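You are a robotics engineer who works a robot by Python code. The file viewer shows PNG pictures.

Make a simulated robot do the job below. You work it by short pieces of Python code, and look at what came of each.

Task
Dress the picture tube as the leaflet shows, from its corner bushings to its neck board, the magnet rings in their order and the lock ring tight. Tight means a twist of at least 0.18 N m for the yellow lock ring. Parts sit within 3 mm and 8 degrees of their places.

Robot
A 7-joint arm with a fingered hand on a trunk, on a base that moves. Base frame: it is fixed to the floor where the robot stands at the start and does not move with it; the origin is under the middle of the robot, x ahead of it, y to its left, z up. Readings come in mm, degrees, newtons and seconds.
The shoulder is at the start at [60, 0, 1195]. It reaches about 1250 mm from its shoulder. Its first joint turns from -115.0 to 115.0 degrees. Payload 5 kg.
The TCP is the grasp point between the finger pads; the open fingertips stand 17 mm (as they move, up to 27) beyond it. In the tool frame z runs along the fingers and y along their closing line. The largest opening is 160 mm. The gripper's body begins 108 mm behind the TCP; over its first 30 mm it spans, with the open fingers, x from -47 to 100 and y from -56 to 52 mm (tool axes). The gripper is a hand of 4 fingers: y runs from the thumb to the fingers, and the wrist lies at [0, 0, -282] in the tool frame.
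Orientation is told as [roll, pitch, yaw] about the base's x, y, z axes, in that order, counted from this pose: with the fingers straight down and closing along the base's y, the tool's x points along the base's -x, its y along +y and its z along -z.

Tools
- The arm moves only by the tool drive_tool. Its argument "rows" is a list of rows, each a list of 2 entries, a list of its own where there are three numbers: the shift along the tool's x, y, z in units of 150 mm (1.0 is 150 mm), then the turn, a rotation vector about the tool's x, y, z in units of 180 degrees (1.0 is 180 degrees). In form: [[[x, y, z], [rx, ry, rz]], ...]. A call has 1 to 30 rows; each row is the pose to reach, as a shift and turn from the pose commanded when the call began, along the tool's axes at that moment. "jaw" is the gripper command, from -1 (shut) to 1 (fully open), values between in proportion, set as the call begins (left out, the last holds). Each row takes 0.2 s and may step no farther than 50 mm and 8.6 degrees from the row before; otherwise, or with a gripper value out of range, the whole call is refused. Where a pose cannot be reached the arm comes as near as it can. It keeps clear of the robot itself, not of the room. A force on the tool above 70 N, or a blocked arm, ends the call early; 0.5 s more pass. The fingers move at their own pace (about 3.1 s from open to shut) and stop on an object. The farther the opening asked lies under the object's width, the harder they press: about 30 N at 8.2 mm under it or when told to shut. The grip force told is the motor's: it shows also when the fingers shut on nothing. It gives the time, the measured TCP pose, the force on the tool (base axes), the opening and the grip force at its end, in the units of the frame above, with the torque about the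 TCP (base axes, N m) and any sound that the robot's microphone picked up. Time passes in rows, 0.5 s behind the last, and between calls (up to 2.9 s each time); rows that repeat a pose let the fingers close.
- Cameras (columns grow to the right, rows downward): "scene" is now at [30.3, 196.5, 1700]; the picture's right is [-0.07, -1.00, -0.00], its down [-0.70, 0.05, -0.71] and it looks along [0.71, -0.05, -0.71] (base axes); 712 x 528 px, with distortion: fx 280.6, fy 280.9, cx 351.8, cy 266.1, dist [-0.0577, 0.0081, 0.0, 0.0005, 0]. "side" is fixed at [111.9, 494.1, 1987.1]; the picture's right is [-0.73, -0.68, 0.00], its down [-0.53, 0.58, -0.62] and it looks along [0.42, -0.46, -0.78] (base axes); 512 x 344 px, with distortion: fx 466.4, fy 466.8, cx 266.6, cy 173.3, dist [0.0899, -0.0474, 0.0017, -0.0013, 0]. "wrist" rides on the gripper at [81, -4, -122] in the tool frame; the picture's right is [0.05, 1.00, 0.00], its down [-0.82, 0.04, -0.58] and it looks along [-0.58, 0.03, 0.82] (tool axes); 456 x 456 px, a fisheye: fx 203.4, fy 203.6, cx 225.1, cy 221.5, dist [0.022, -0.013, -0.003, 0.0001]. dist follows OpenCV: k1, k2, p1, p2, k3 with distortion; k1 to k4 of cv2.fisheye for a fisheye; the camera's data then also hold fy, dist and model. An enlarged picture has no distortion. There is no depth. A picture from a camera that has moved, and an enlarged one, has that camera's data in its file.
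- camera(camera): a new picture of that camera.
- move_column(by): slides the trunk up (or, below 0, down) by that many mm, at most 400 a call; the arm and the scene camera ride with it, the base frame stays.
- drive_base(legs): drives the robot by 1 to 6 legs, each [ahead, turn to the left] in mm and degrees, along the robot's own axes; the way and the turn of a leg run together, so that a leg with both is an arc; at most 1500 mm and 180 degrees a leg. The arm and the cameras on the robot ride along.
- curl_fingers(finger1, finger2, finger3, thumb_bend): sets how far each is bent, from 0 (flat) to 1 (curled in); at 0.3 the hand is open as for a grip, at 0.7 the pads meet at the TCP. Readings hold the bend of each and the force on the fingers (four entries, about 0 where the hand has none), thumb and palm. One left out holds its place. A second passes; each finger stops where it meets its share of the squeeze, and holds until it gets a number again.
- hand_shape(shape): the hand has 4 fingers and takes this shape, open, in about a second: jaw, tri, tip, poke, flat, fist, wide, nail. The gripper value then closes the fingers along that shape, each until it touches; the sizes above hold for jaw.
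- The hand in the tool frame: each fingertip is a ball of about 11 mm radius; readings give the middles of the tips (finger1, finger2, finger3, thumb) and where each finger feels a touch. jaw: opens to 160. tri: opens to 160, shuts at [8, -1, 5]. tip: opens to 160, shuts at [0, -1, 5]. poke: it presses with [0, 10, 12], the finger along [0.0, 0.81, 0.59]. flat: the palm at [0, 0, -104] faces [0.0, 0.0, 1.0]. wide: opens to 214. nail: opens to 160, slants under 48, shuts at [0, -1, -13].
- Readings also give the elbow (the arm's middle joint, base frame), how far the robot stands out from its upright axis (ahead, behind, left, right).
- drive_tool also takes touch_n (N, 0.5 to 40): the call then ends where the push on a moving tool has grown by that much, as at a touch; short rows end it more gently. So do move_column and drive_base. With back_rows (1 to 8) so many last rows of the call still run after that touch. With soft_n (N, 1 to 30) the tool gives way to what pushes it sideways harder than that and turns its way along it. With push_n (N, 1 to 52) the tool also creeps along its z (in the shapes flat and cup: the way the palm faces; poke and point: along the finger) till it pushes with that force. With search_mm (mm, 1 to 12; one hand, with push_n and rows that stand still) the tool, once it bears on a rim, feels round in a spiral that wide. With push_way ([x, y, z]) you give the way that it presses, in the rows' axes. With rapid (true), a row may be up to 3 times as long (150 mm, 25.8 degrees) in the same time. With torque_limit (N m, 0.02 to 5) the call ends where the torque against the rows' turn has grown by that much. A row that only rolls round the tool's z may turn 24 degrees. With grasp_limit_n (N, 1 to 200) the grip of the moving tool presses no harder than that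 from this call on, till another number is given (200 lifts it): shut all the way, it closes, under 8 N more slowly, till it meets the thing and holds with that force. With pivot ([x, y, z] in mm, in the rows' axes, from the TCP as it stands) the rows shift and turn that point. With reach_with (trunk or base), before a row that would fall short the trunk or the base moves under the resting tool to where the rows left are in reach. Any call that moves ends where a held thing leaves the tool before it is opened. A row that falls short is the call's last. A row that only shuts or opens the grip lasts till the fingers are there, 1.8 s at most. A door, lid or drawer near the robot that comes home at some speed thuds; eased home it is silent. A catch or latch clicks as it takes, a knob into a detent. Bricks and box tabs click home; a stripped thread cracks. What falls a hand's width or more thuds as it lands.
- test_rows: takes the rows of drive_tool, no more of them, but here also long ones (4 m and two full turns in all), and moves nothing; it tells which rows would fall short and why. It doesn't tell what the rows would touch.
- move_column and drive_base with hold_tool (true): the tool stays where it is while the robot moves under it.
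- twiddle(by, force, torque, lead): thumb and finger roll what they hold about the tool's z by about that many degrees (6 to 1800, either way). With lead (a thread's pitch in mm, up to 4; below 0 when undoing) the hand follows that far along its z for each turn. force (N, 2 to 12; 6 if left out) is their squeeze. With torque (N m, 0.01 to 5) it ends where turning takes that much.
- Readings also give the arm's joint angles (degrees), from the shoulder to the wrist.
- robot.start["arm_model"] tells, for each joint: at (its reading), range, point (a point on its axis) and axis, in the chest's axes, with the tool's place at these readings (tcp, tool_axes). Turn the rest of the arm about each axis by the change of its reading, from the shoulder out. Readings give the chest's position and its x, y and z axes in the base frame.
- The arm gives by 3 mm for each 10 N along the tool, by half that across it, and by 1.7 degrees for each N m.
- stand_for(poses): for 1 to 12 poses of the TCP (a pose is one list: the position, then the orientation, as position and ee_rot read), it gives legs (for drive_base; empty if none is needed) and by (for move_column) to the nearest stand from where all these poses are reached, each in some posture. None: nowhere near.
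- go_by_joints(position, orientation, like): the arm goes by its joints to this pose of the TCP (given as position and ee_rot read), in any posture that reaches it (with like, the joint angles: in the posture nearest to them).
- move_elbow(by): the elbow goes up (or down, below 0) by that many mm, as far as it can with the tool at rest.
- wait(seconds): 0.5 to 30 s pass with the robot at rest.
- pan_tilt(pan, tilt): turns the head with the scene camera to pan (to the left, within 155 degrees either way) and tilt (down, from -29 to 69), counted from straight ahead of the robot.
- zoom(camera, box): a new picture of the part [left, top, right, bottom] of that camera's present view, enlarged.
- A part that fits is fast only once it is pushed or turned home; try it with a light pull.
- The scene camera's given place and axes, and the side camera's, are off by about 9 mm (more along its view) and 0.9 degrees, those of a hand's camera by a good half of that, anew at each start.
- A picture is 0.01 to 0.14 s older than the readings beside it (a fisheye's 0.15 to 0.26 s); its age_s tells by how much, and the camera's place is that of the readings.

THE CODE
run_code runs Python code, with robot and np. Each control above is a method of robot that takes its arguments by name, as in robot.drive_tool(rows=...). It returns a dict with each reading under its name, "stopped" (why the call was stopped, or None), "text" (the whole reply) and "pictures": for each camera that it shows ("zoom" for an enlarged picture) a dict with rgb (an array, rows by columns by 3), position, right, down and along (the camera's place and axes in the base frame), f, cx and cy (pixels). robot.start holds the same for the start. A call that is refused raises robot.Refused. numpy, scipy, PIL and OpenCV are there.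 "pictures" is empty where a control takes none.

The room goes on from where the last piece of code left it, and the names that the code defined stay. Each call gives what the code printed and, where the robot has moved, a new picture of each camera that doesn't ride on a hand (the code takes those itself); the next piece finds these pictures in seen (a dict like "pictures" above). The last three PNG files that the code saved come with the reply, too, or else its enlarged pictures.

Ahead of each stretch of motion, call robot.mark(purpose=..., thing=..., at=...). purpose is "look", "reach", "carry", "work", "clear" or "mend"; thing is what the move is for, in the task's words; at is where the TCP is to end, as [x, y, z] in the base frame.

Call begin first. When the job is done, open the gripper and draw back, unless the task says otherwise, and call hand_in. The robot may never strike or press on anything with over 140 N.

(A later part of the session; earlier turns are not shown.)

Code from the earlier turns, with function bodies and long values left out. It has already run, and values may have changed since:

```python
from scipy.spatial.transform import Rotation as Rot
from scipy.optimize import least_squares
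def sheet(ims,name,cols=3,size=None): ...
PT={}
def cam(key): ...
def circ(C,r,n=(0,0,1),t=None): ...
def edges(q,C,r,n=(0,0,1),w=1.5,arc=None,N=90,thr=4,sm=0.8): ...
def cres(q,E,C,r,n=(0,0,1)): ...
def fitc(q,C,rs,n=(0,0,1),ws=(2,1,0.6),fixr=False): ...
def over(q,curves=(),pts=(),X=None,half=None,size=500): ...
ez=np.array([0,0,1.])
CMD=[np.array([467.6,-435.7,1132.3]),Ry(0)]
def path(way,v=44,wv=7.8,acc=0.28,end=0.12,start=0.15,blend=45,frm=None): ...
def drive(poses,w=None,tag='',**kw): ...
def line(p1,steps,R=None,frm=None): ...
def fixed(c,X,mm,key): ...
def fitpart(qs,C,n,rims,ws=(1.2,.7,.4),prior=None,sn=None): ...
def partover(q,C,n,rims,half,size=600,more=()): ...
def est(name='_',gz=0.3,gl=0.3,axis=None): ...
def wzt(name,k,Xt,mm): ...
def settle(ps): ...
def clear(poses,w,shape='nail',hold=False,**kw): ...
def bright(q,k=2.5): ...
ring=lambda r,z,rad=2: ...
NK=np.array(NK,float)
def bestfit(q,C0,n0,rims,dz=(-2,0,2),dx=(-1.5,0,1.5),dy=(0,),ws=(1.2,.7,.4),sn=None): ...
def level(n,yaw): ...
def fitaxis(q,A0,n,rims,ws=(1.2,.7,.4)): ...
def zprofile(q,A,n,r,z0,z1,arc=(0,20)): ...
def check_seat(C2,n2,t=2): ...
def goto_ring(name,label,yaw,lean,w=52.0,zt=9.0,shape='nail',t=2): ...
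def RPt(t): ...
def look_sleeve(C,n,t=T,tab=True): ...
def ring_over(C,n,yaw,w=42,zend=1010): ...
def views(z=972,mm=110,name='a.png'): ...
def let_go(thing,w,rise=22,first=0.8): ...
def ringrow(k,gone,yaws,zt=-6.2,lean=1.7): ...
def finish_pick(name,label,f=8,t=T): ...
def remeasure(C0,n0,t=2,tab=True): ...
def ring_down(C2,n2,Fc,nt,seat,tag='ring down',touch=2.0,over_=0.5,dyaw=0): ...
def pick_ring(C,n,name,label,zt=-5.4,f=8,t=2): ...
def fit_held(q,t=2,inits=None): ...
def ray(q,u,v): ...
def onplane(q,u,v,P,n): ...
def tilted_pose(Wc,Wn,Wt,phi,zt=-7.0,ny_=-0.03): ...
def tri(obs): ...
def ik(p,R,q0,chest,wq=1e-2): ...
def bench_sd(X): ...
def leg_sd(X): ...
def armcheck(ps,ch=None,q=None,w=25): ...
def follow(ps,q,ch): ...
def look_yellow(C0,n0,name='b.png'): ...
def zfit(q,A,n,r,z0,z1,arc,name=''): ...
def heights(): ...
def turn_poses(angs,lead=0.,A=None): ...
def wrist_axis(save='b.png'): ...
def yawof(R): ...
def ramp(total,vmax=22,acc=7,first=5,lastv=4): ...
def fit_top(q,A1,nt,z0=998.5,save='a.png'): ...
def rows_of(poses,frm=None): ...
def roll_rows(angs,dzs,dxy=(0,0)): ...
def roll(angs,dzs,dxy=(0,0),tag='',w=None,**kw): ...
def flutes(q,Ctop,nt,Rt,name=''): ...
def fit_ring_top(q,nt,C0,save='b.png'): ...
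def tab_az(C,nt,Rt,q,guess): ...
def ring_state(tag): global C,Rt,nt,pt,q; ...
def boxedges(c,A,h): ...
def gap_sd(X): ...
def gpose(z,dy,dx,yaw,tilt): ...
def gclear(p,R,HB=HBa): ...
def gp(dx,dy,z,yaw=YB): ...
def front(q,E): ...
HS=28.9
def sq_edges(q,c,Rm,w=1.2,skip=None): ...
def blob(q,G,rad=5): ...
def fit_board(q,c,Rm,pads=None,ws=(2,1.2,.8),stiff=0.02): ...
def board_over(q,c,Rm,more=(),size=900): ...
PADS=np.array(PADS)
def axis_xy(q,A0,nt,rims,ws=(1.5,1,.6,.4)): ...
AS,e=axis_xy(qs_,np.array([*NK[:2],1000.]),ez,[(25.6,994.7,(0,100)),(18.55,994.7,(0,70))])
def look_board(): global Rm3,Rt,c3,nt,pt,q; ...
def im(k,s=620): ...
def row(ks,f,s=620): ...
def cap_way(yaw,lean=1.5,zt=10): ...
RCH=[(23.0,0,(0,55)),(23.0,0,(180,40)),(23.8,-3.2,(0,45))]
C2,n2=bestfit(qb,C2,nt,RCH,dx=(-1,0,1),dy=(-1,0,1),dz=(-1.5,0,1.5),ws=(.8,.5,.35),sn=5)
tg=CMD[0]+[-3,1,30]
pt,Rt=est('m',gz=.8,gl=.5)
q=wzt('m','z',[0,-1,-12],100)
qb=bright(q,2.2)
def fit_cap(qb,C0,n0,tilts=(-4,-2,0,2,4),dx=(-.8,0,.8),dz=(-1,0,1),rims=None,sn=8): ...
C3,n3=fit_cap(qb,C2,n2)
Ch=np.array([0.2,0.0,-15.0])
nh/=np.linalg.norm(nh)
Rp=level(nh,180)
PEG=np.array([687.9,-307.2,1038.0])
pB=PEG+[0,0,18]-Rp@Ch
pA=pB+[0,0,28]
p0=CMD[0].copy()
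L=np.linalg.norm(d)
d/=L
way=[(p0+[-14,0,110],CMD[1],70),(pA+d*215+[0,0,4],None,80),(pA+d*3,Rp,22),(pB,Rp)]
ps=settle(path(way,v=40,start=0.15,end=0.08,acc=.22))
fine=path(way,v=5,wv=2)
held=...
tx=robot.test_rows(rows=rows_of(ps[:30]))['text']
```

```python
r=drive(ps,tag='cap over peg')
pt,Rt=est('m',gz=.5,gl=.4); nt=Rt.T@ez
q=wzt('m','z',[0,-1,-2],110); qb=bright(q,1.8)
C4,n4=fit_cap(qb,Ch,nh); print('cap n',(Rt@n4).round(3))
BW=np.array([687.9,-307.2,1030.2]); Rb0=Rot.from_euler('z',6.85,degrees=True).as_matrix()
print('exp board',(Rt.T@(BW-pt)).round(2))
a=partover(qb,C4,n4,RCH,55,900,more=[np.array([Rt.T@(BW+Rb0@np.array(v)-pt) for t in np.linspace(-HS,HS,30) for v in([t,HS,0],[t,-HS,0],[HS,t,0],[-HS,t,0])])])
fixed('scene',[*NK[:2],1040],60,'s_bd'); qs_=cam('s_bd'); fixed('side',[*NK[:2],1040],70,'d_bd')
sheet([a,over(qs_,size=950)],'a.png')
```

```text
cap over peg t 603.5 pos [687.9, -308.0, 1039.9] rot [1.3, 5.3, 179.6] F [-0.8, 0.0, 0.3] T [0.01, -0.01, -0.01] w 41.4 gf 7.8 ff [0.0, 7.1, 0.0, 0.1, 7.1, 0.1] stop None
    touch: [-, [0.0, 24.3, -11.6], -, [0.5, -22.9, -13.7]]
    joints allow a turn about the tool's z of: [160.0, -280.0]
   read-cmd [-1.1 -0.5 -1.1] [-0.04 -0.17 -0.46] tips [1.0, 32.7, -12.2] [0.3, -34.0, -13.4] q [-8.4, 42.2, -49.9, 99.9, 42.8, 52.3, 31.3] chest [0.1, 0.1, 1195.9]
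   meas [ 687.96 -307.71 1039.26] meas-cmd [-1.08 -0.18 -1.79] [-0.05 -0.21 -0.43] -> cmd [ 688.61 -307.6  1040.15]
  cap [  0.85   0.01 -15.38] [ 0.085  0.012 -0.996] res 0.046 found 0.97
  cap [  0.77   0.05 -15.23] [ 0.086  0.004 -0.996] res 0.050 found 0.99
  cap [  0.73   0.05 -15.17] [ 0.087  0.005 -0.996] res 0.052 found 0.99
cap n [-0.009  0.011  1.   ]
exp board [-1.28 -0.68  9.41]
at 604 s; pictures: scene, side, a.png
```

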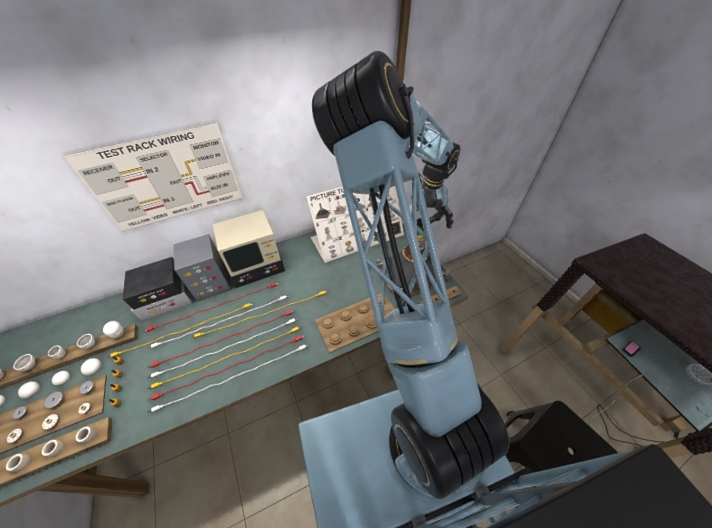

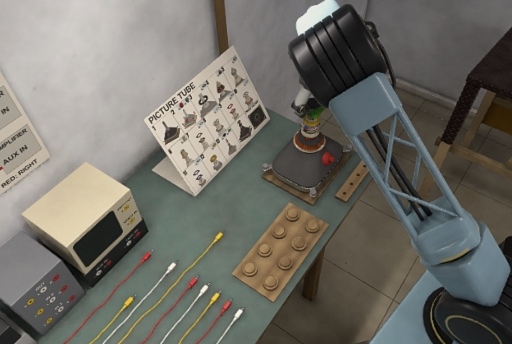

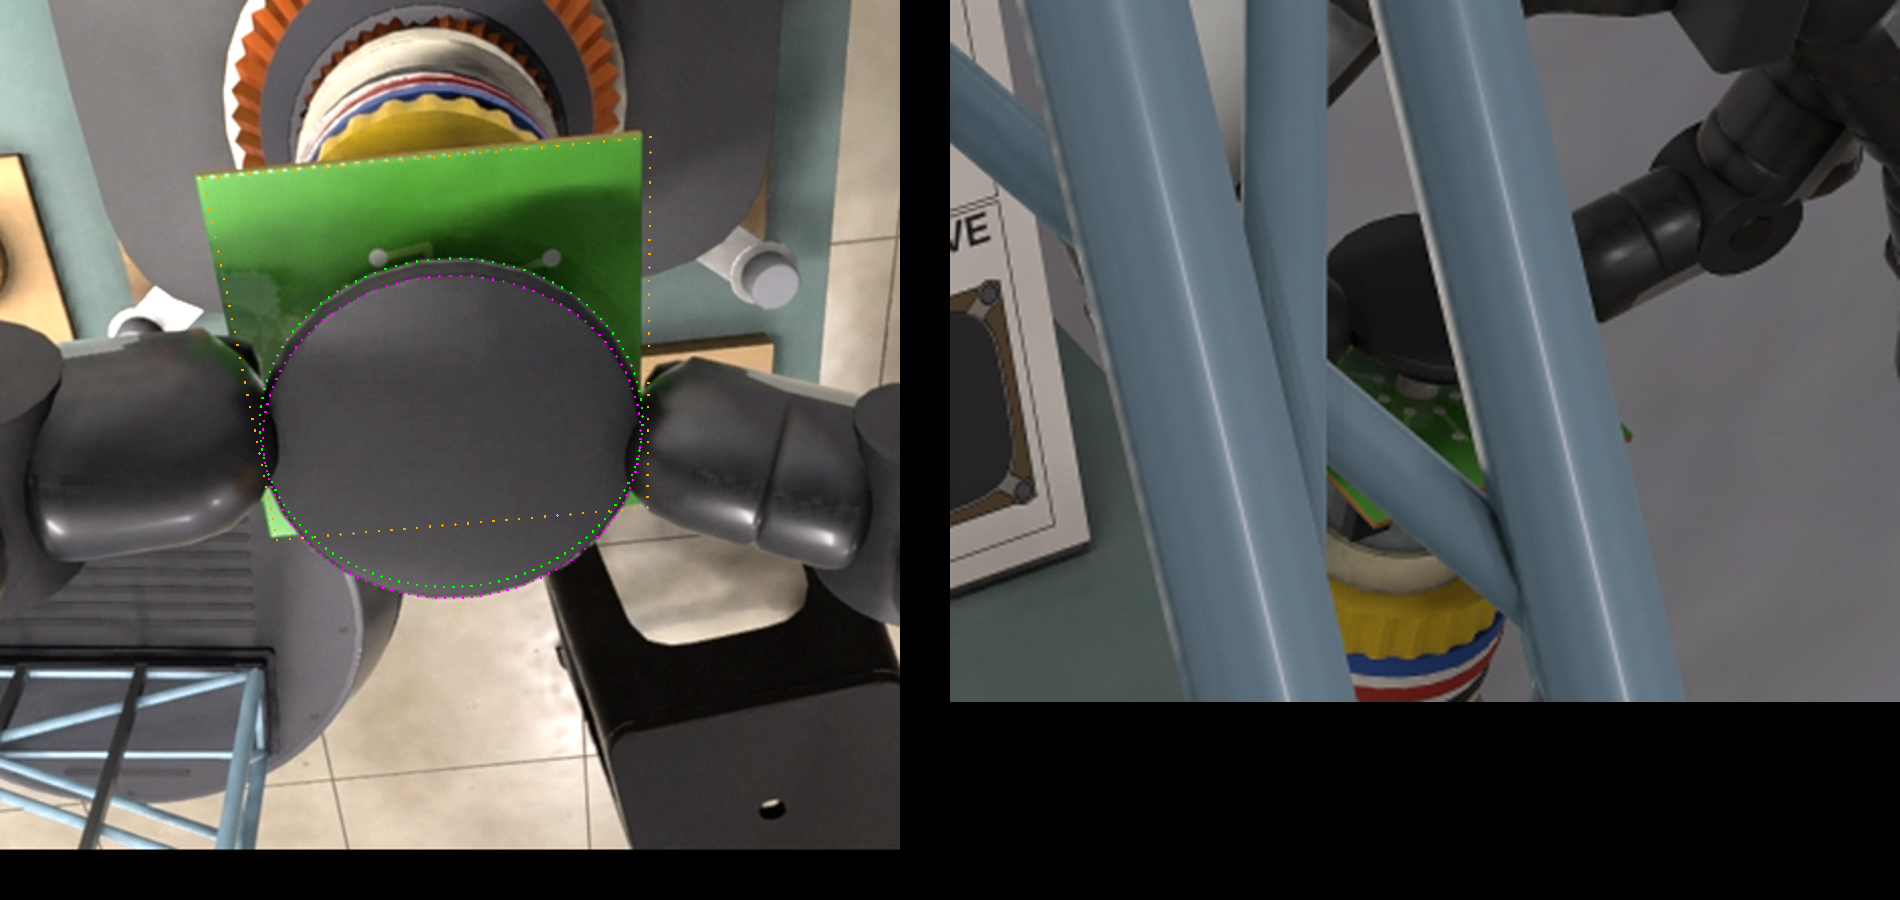

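```python
cb,Rb=fit_board(q,Rt.T@(BW-pt)+[0.2,-1.1,0],Rt.T@Rb0,None,ws=(1.5,1,.7),stiff=.3); print('world',(pt+Rt@cb).round(2),(Rt@Rb)[:,2].round(3),np.degrees(np.arctan2((Rt@Rb)[1,0],(Rt@Rb)[0,0])).round(2))
cb2,Rb2=fit_board(q,cb,Rb,PADS,ws=(1,.7),stiff=.3)
peg=cb+Rb[:,2]*7.8; mouth=C4-n4*14; print('peg-mouth (base)',(Rt@(peg-mouth)).round(2),(Rt@(cb2+Rb2[:,2]*7.8-mouth)).round(2))
qd=cam('d_bd')
sheet([board_over(q,cb,Rb,size=800),over(bright(qd,1.6),size=1100)],'a.png')
```

```text
board [-1.31 -1.7  10.09] n [ 0.098  0.049 -0.994] edges 56 pads 0 res 0.051
world [ 687.94 -306.19 1029.5 ] [ 0.003 -0.025  1.   ] 6.48
board [-1.31 -1.7  10.13] n [ 0.097  0.051 -0.994] edges 56 pads 1 res 0.049
peg-mouth (base) [ 0.15  1.08 -3.8 ] [ 0.16  1.05 -3.84]
at 604 s; pictures: none, as the robot has not moved
```

```python
cb,Rb=fit_board(q,cb,Rt.T@Rb0,PADS,ws=(1,.7),stiff=8); print('world',(pt+Rt@cb).round(2),(Rt@Rb)[:,2].round(3),np.degrees(np.arctan2((Rt@Rb)[1,0],(Rt@Rb)[0,0])).round(2))
peg=cb+Rb[:,2]*7.8; print('peg-mouth (base)',(Rt@(peg-mouth)).round(2))
Ee=sq_edges(q,cb,Rb,.8)
K=np.array([[1,1,0],[1,-1,0],[-1,-1,0],[-1,1,0]])*HS@Rb.T+cb
over(bright(q,1.5),[np.concatenate([np.linspace(K[i],K[(i+1)%4],30) for i in range(4)]),cb+PADS@Rb.T],[Ee[:,2:]],cb,40,1100).save('b.png')
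over(bright(qd,1.8),size=1200).save('c.png')
```

```text
board [-1.32 -1.79 10.13] n [ 0.094  0.023 -0.995] edges 57 pads 1 res 0.062
world [ 687.93 -306.11 1029.46] [-0. -0.  1.] 6.79
peg-mouth (base) [ 0.12  1.36 -3.83]
at 604 s; pictures: b.png, c.png
```

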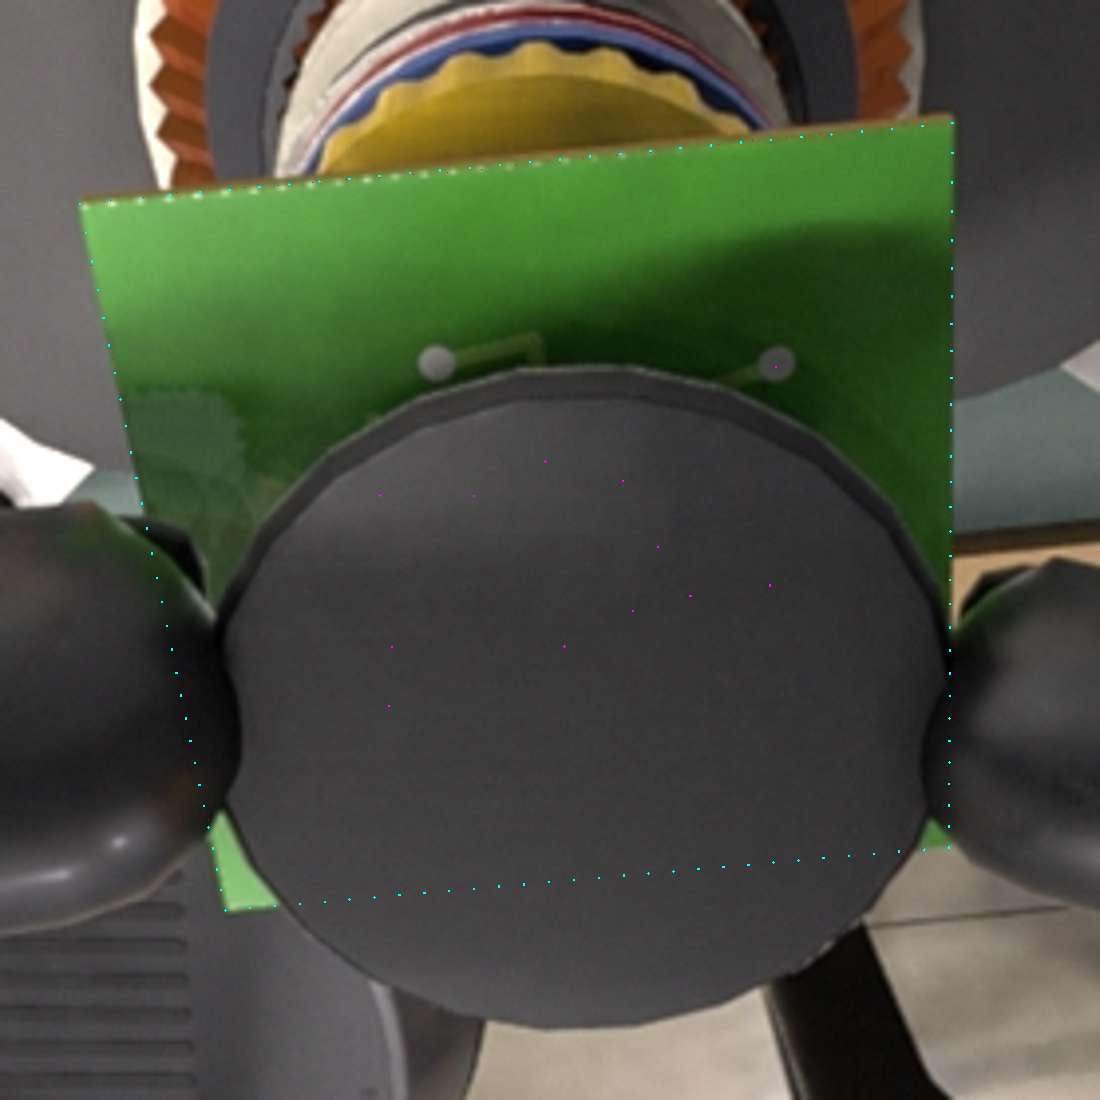

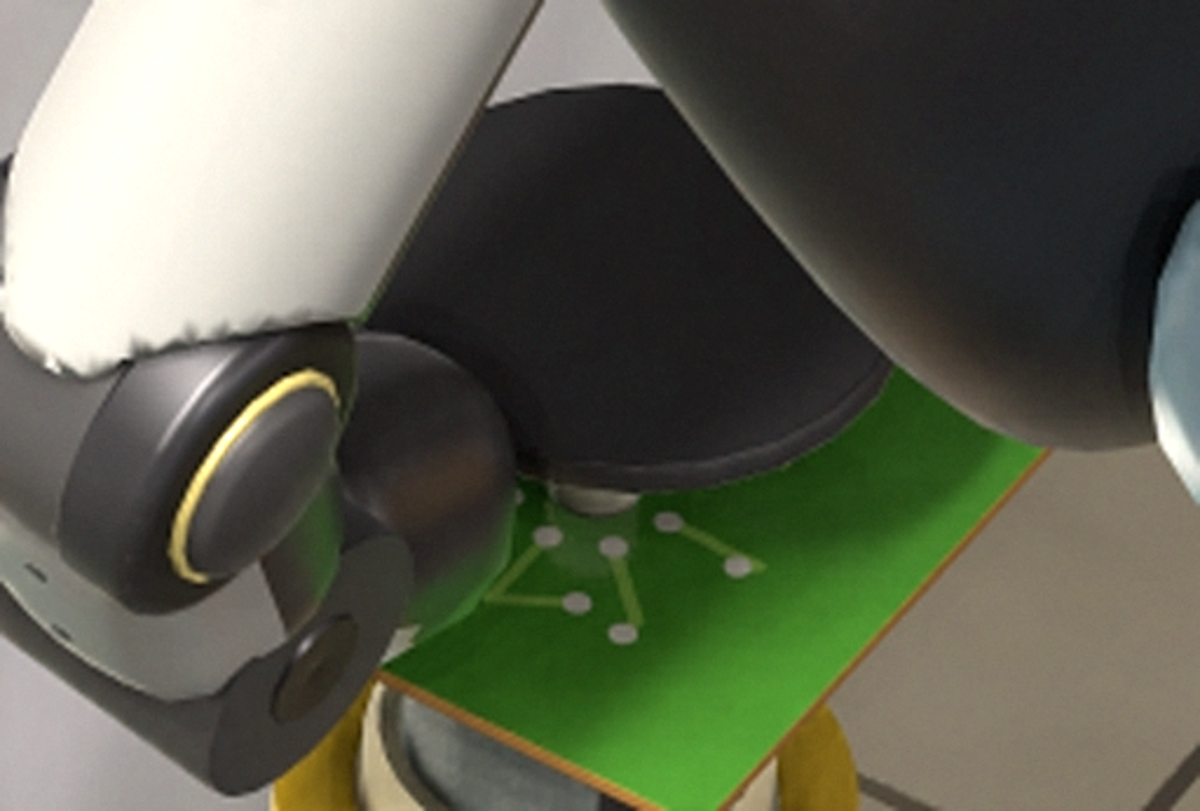

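```python
capW=pt+Rt@C4; bW=pt+Rt@cb; rel=capW-bW; print('wrist: cap top - board',rel.round(2))
cD,RD=fit_board(qd,np.array([*NK[:2],1031.]),Rb0,PADS,ws=(2.5,1.5,.8),stiff=8)
v=cD-qd['position']; cD=qd['position']+v*((1031-qd['position'][2])/v[2]); print(cD.round(2))
qdb=bright(qd,2.2); nW=Rt@n4
Cc,rs,e,Es=fitc(qdb,cD+rel,[(23.8,-3.1,(30,32)),(23.4,-0.5,(180,20))],nW,ws=(1.2,.7,.5),fixr=True)
sd=np.array([-(cD-qd['position'])[1],(cD-qd['position'])[0],0]); sd/=np.linalg.norm(sd)
print('side: cap-board',(Cc-cD).round(2),'sideways dir',sd.round(2),'side %.2f wrist %.2f'%((Cc-cD)@sd,rel@sd),e)
a=over(qdb,[circ(cD+rel,23,nW),circ(cD+rel-nW*3.1,23.8,nW),cD+PADS@RD.T],Es,cD+[0,0,15],36,950)
cS=np.array([*AS[:2],1031.]); 
b=over(bright(qs_,2.0),[circ(cS+rel,23,nW),circ(cS+rel-nW*3.1,23.8,nW),cS+PADS@Rb0.T,circ(cS,3.9)],[],cS+[0,0,15],36,950)
sheet([a,b],'a.png')
```

```text
wrist: cap top - board [-0.25 -1.2  25.63]
board [ 688.06 -307.89 1028.93] n [-0. -0.  1.] edges 17 pads 3 res 0.050
[ 686.81 -306.16 1031.  ]
side: cap-board [-0.68  0.58 25.61] sideways dir [0.81 0.58 0.  ] side -0.21 wrist -0.90 0.16623519995614305
at 604 s; pictures: a.png
```

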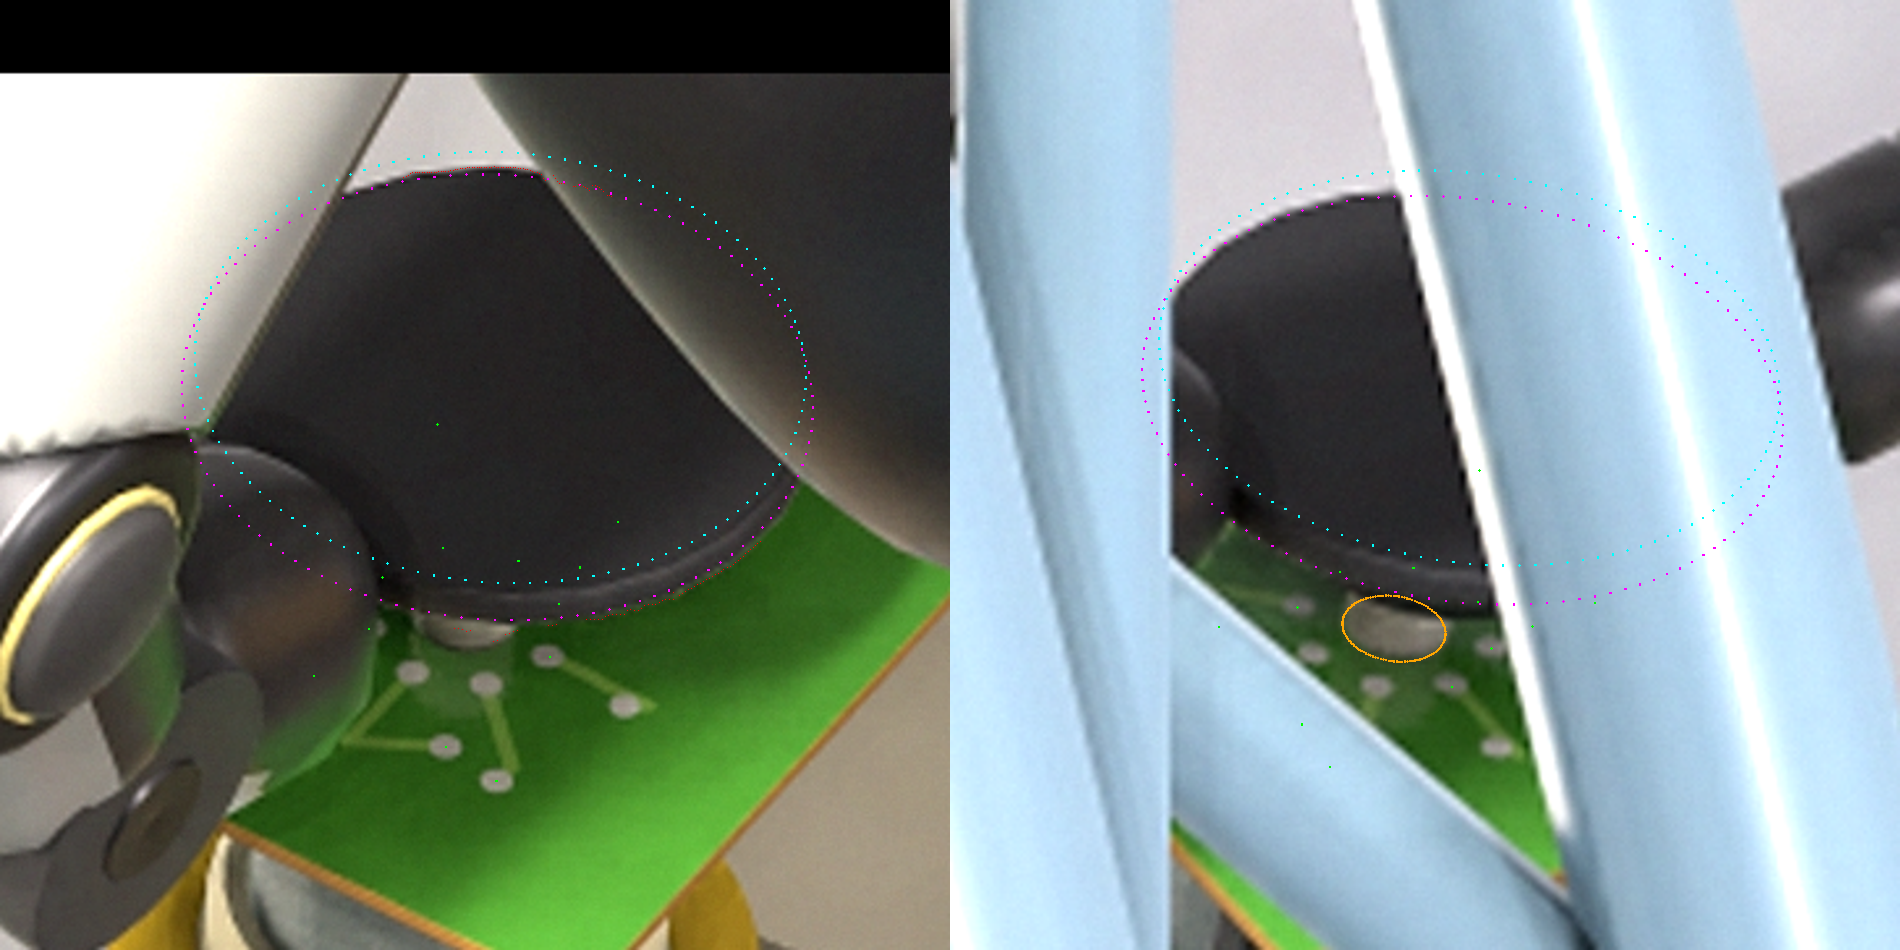

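```python
o=pt+Rt@q['position']; ray_=(capW-o)/np.linalg.norm(capW-o); print(ray_.round(3))
qsb=bright(qs_,2.0)
def offs(qx,c0,rel_,sc,arcs,ws=(1.0,.6,.5)):
    out=[]
    for r_,dz,arc in arcs:
        Cx=c0+rel_+nW*dz*sc; E=edges(qx,Cx,r_*sc,nW,0.7,arc,N=40); rr=cres(qx,E,Cx,r_*sc,nW); out.append((len(E),round(float(np.median(rr)),2) if len(E) else None,[round(float(np.median(x)),2) for x in np.array_split(rr,3)] if len(E)>6 else None))
    return out
for dl in (1.0,1.5,2.0,2.5):
    sc=1+dl/np.linalg.norm(capW-o); rl=rel+ray_*dl
    print(dl,rl.round(2),'side',offs(qd,cD,rl,sc,[(23.3,-0.4,(195,16)),(23.7,-3.1,(35,28))]),'scene',offs(qsb,cS,rl,sc,[(23.3,-0.4,(-150,22)),(23.7,-3.1,(-14,14))]))
dl=1.7; sc=1+dl/np.linalg.norm(capW-o); rl=rel+ray_*dl
a=over(qdb,[circ(cD+rl,23*sc,nW),circ(cD+rl-nW*3.1,23.7*sc,nW)],[],cD+[0,0,20],30,950)
b=over(bright(qs_,2.4),[circ(cS+rl,23*sc,nW),circ(cS+rl-nW*3.1,23.7*sc,nW)],[],cS+[0,0,20],30,950)
sheet([a,b],'a.png')
```

```text
[-0.521 -0.048 -0.852]
1.0 [-0.77 -1.25 24.78] side [(40, -0.38, [-0.34, -0.42, -0.42]), (37, -0.43, [-0.5, -0.43, -0.35])] scene [(34, -0.47, [-0.54, -0.46, -0.45]), (37, -0.06, [-0.39, -0.07, 0.34])]
1.5 [-1.03 -1.27 24.36] side [(40, -0.01, [0.02, -0.04, -0.02]), (4, 0.54, None)] scene [(38, -0.05, [-0.11, -0.06, -0.05]), (25, -0.25, [-0.4, -0.3, -0.16])]
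2.0 [-1.29 -1.29 23.93] side [(40, 0.38, [0.38, 0.34, 0.38]), (21, -0.07, [0.05, -0.48, 0.3])] scene [(35, 0.34, [0.09, 0.38, 0.38]), (21, -0.6, [0.52, 0.18, -0.67])]
2.5 [-1.55 -1.32 23.5 ] side [(33, 0.73, [0.72, 0.74, 0.72]), (23, -0.19, [-0.41, -0.29, 0.35])] scene [(22, 0.73, [0.5, 0.76, 0.73]), (23, 0.03, [0.58, 0.02, -0.58])]
at 604 s; pictures: a.png
```

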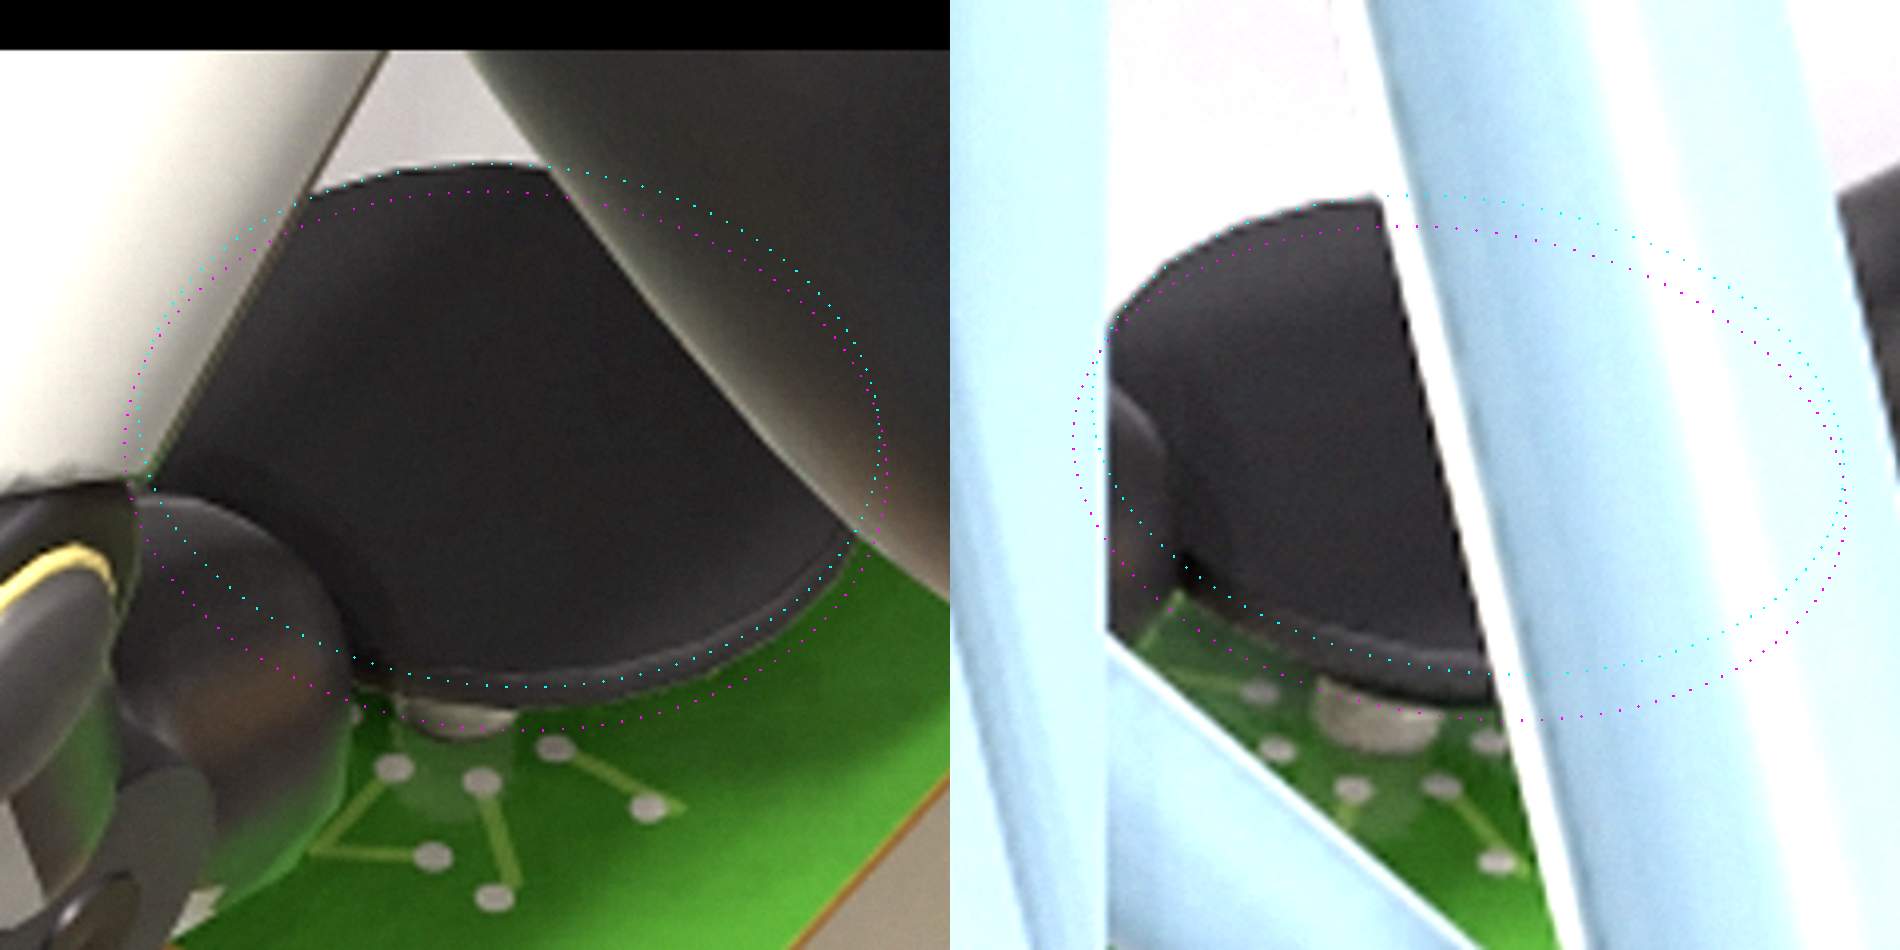

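```python
def sil(qx,C,n,prof,arc,w=1.2,N=50):
    """edge points near the outline of the body of revolution prof [(r,dz)], and residual function"""
    r_,dz=prof; return edges(qx,C+n*dz,r_,n,w,arc,N=N)
ims=[]
for k in ('d0_bcap','d12_bcap','s0_bcap'):
    qx=bright(cam(k),1.5); C0=PT['bcap'].copy()
    for w in (1.2,.7,.5):
        Ef=edges(qx,C0-ez*.6,23.6,ez,w,(180,80)); En=edges(qx,C0-ez*DZ if 'DZ' in globals() else C0-ez*2.6,23.8,ez,w,(0,75))
        f=lambda x: np.concatenate([cres(qx,Ef,np.array([x[0],x[1],C0[2]-.8]),x[2]),cres(qx,En,np.array([x[0],x[1],C0[2]-x[3]]),x[2])])
        s=least_squares(f,[C0[0],C0[1],23.8,2.6],loss='cauchy',f_scale=.15); C0[:2]=s.x[:2]
    print(k,s.x.round(2),np.median(np.abs(s.fun)).round(3),'px/mm',(qx['f']/np.linalg.norm(C0-qx['position'])).round(1))
    ims.append(over(qx,[circ(C0-ez*.8,s.x[2]),circ(C0-ez*s.x[3],s.x[2])],[Ef,En],C0,30,630))
sheet(ims,'a.png')
```

```text
d0_bcap [840.07 -68.43  23.53   3.53] 0.083 px/mm 4.4
d12_bcap [840.13 -68.47  23.54   3.37] 0.12 px/mm 3.8
s0_bcap [840.29 -68.36  23.49   3.53] 0.085 px/mm 3.2
at 604 s; pictures: a.png
```

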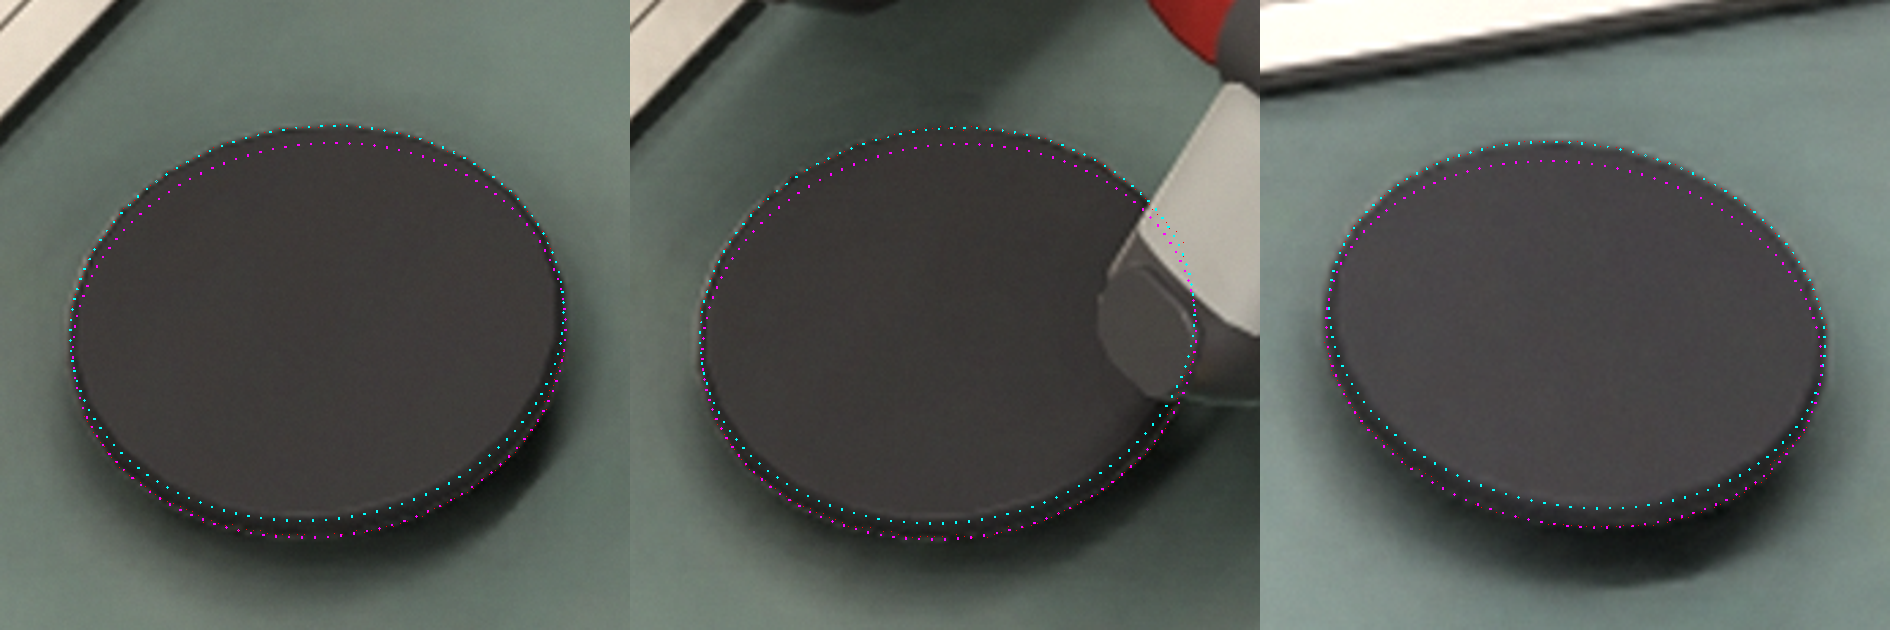

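```python
def joint(rel0,n0,q,qd,qs_,pt,Rt,cb,use=('d','s'),Rw=23.7):
    rel_=np.array(rel0,float); n=np.array(n0,float); qb=bright(q,1.8); V=[]
    for w in (1.3,.8,.55,.45):
        V=[('w',qb,-.8,(180,45)),('w',qb,-3.5,(0,50))]
        if 'd' in use: V+=[('d',bright(qd,1.6),-.8,(195,17)),('d',bright(qd,1.6),-3.5,(36,28))]
        if 's' in use: V+=[('s',bright(qs_,1.6),-.8,(-150,22)),('s',bright(qs_,1.6),-3.5,(-12,14))]
        def geo(k,rel_,n,Rw):
            return (cb+Rt.T@rel_,Rt.T@n,Rw) if k=='w' else ((cD if k=='d' else cS)+rel_,n,23.5)
        Es=[]
        for k,qx,dz,arc in V:
            C_,n_,R_=geo(k,rel_,n,Rw); Es.append(edges(qx,C_+n_*dz,R_,n_,w,arc,N=50 if k=='w' else 30))
        def f(x,parts=False):
            nn=n+np.array([x[3],x[4],0])/20; nn/=np.linalg.norm(nn); o=[]
            for (k,qx,dz,arc),E in zip(V,Es):
                C_,n_,R_=geo(k,rel_+x[:3],nn,Rw+x[5]); o.append(cres(qx,E,C_+n_*dz,R_,n_) if len(E) else np.zeros(0))
            return o if parts else np.concatenate(o+[[(Rw+x[5]-23.7)*2]])
        s=least_squares(f,np.zeros(6),loss='soft_l1',f_scale=.1); res=f(s.x,True)
        rel_=rel_+s.x[:3]; n=n+np.array([s.x[3],s.x[4],0])/20; n/=np.linalg.norm(n); Rw+=s.x[5]
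    print('rel',rel_.round(2),'n',n.round(3),'Rw %.2f'%Rw,'mouth',(rel_-n*14-[0,0,7.8]).round(2),[(len(r_),round(float(np.median(r_)),2)) for r_ in res if len(r_)])
    return rel_,n,Rw,Es
for use in (('d','s'),('d',),('s',),()):
    rj,nj,Rw,Es=joint(rel+ray_*.6,nW,q,qd,qs_,pt,Rt,cb,use)
rj,nj,Rw,Es=joint(rel+ray_*.6,nW,q,qd,qs_,pt,Rt,cb)
Cw=cb+Rt.T@rj; nw=Rt.T@nj
sheet([over(bright(q,2),[circ(Cw-nw*.8,Rw,nw),circ(Cw-nw*3.5,Rw,nw)],Es[:2],Cw,30,630),over(qdb,[circ(cD+rj-nj*.8,23.5,nj),circ(cD+rj-nj*3.5,23.5,nj)],Es[2:4],cD+[0,0,20],30,630),over(qsb,[circ(cS+rj-nj*.8,23.5,nj),circ(cS+rj-nj*3.5,23.5,nj)],Es[4:],cS+[0,0,20],30,630)],'a.png')
```

```text
rel [-0.62 -1.41 24.77] n [0.007 0.004 1.   ] Rw 23.70 mouth [-0.72 -1.47  2.97] [(49, -0.01), (49, 0.0), (30, 0.03), (30, 0.0), (26, -0.03), (18, -0.05)]
rel [-0.6  -1.35 24.82] n [0.006 0.003 1.   ] Rw 23.70 mouth [-0.68 -1.39  3.02] [(49, -0.01), (49, 0.01), (30, 0.0), (30, 0.0)]
rel [-0.87 -1.35 24.55] n [-0.009  0.003  1.   ] Rw 23.92 mouth [-0.74 -1.39  2.75] [(50, -0.0), (48, 0.01), (26, -0.01), (25, -0.01)]
rel [-0.57 -1.25 24.89] n [0.004 0.011 1.   ] Rw 23.69 mouth [-0.63 -1.4   3.09] [(49, -0.01), (50, 0.01)]
rel [-0.62 -1.41 24.77] n [0.007 0.004 1.   ] Rw 23.70 mouth [-0.72 -1.47  2.97] [(49, -0.01), (49, 0.0), (30, 0.03), (30, 0.0), (26, -0.03), (18, -0.05)]
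at 604 s; pictures: a.png
```

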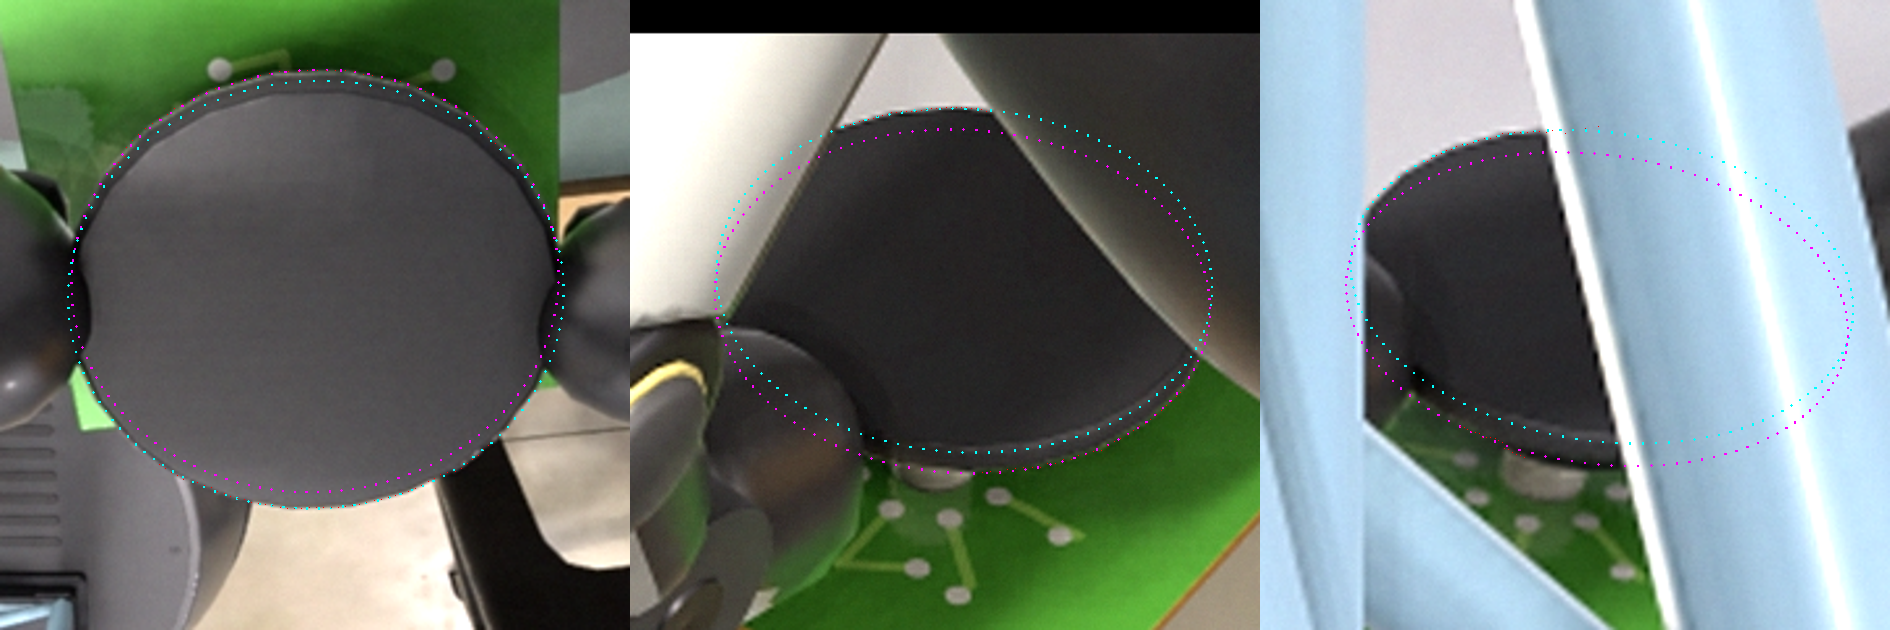

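```python
def look_cap2(rel0,n0,cb0):
    global pt,Rt,q,qd,qs_,cb,Rb,rj,nj
    pt,Rt=est('m',gz=0,gl=0); q=wzt('m','z',[0,-1,-2],110)
    cb,Rb=fit_board(q,cb0,Rt.T@Rb0,None,ws=(1.8,1.2,.7),stiff=8); print('   board world',(pt+Rt@cb).round(2))
    fixed('scene',[*NK[:2],1040],60,'s_bd'); qs_=cam('s_bd'); fixed('side',[*NK[:2],1040],70,'d_bd'); qd=cam('d_bd')
    if rel0 is None: rel0=Rt@(CT-cb)
    joint(rel0,n0,q,qd,qs_,pt,Rt,cb,())
    rj,nj,Rw,Es=joint(rel0,n0,q,qd,qs_,pt,Rt,cb,('d',)); Cw=cb+Rt.T@rj; nw=Rt.T@nj; print('   cap in tool',Cw.round(2),nw.round(3))
    K=np.array([[1,1,0],[1,-1,0],[-1,-1,0],[-1,1,0]])*HS@Rb.T+cb
    sheet([over(bright(q,2),[circ(Cw-nw*.8,Rw,nw),circ(Cw-nw*3.5,Rw,nw),np.concatenate([np.linspace(K[i],K[(i+1)%4],30) for i in range(4)])],Es[:2],Cw,44,630),over(bright(qd,2.2),[circ(cD+rj-nj*.8,23.5,nj),circ(cD+rj-nj*3.5,23.5,nj)],Es[2:4],cD+[0,0,15],36,630),over(bright(qs_,2),[circ(cS+rj-nj*.8,23.5,nj),circ(cS+rj-nj*3.5,23.5,nj)],[],cS+[0,0,15],36,630)],'a.png')
CT=Cw.copy(); print(CT)
p0=CMD[0].copy(); sh=np.array([0.7,1.45,0])
ps=[(p0+sh*a-[0,0,z],CMD[1]) for a,z in((.7,.7),(1,1.8),(1,3.1),(1,4.1),(1,4.5),(1,4.55))]
r=drive(ps,tag='cap mouth')
look_cap2(None,nj,cb-Rt.T@(ps[-1][0]-p0))
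```

```text
[  0.3988   0.2043 -14.5559]
cap mouth t 604.8 pos [688.3, -305.2, 1036.3] rot [1.3, 5.3, 179.6] F [0.3, 0.1, 0.1] T [0.01, -0.01, -0.02] w 40.2 gf 7.6 ff [0.1, 7.1, 0.0, 0.0, 6.8, 0.0] stop None
    touch: [-, [-0.3, 23.8, -11.0], -, [0.0, -23.8, -14.4]]
    joints allow a turn about the tool's z of: [160.0, -280.0]
   read-cmd [-1.   1.   0.7] [-0.03 -0.13 -0.37] tips [0.2, 32.4, -10.3] [0.3, -34.0, -13.4] q [-8.4, 42.5, -49.6, 100.1, 43.0, 52.0, 31.3] chest [0.1, 0.1, 1195.9]
   meas [ 689.11 -305.97 1035.46] meas-cmd [-0.2   0.18 -0.15] [-0.04 -0.17 -0.32] -> cmd [ 689.31 -306.15 1035.6 ]
board [-1.84 -0.03  5.58] n [ 0.094  0.023 -0.995] edges 56 pads 0 res 0.055
   board world [ 687.91 -306.16 1029.8 ]
rel [ 0.92  0.11 20.75] n [-0.01  -0.022  1.   ] Rw 23.70 mouth [ 1.06  0.42 -1.04] [(48, -0.0), (50, -0.01)]
rel [ 0.58  0.02 19.93] n [ 0.012 -0.027  1.   ] Rw 23.66 mouth [ 0.41  0.4  -1.87] [(50, -0.03), (50, -0.01), (30, -0.01), (30, -0.01)]
   cap in tool [  0.61   0.41 -14.2 ] [ 0.106  0.05  -0.993]
at 605 s; pictures: scene, side, a.png
```

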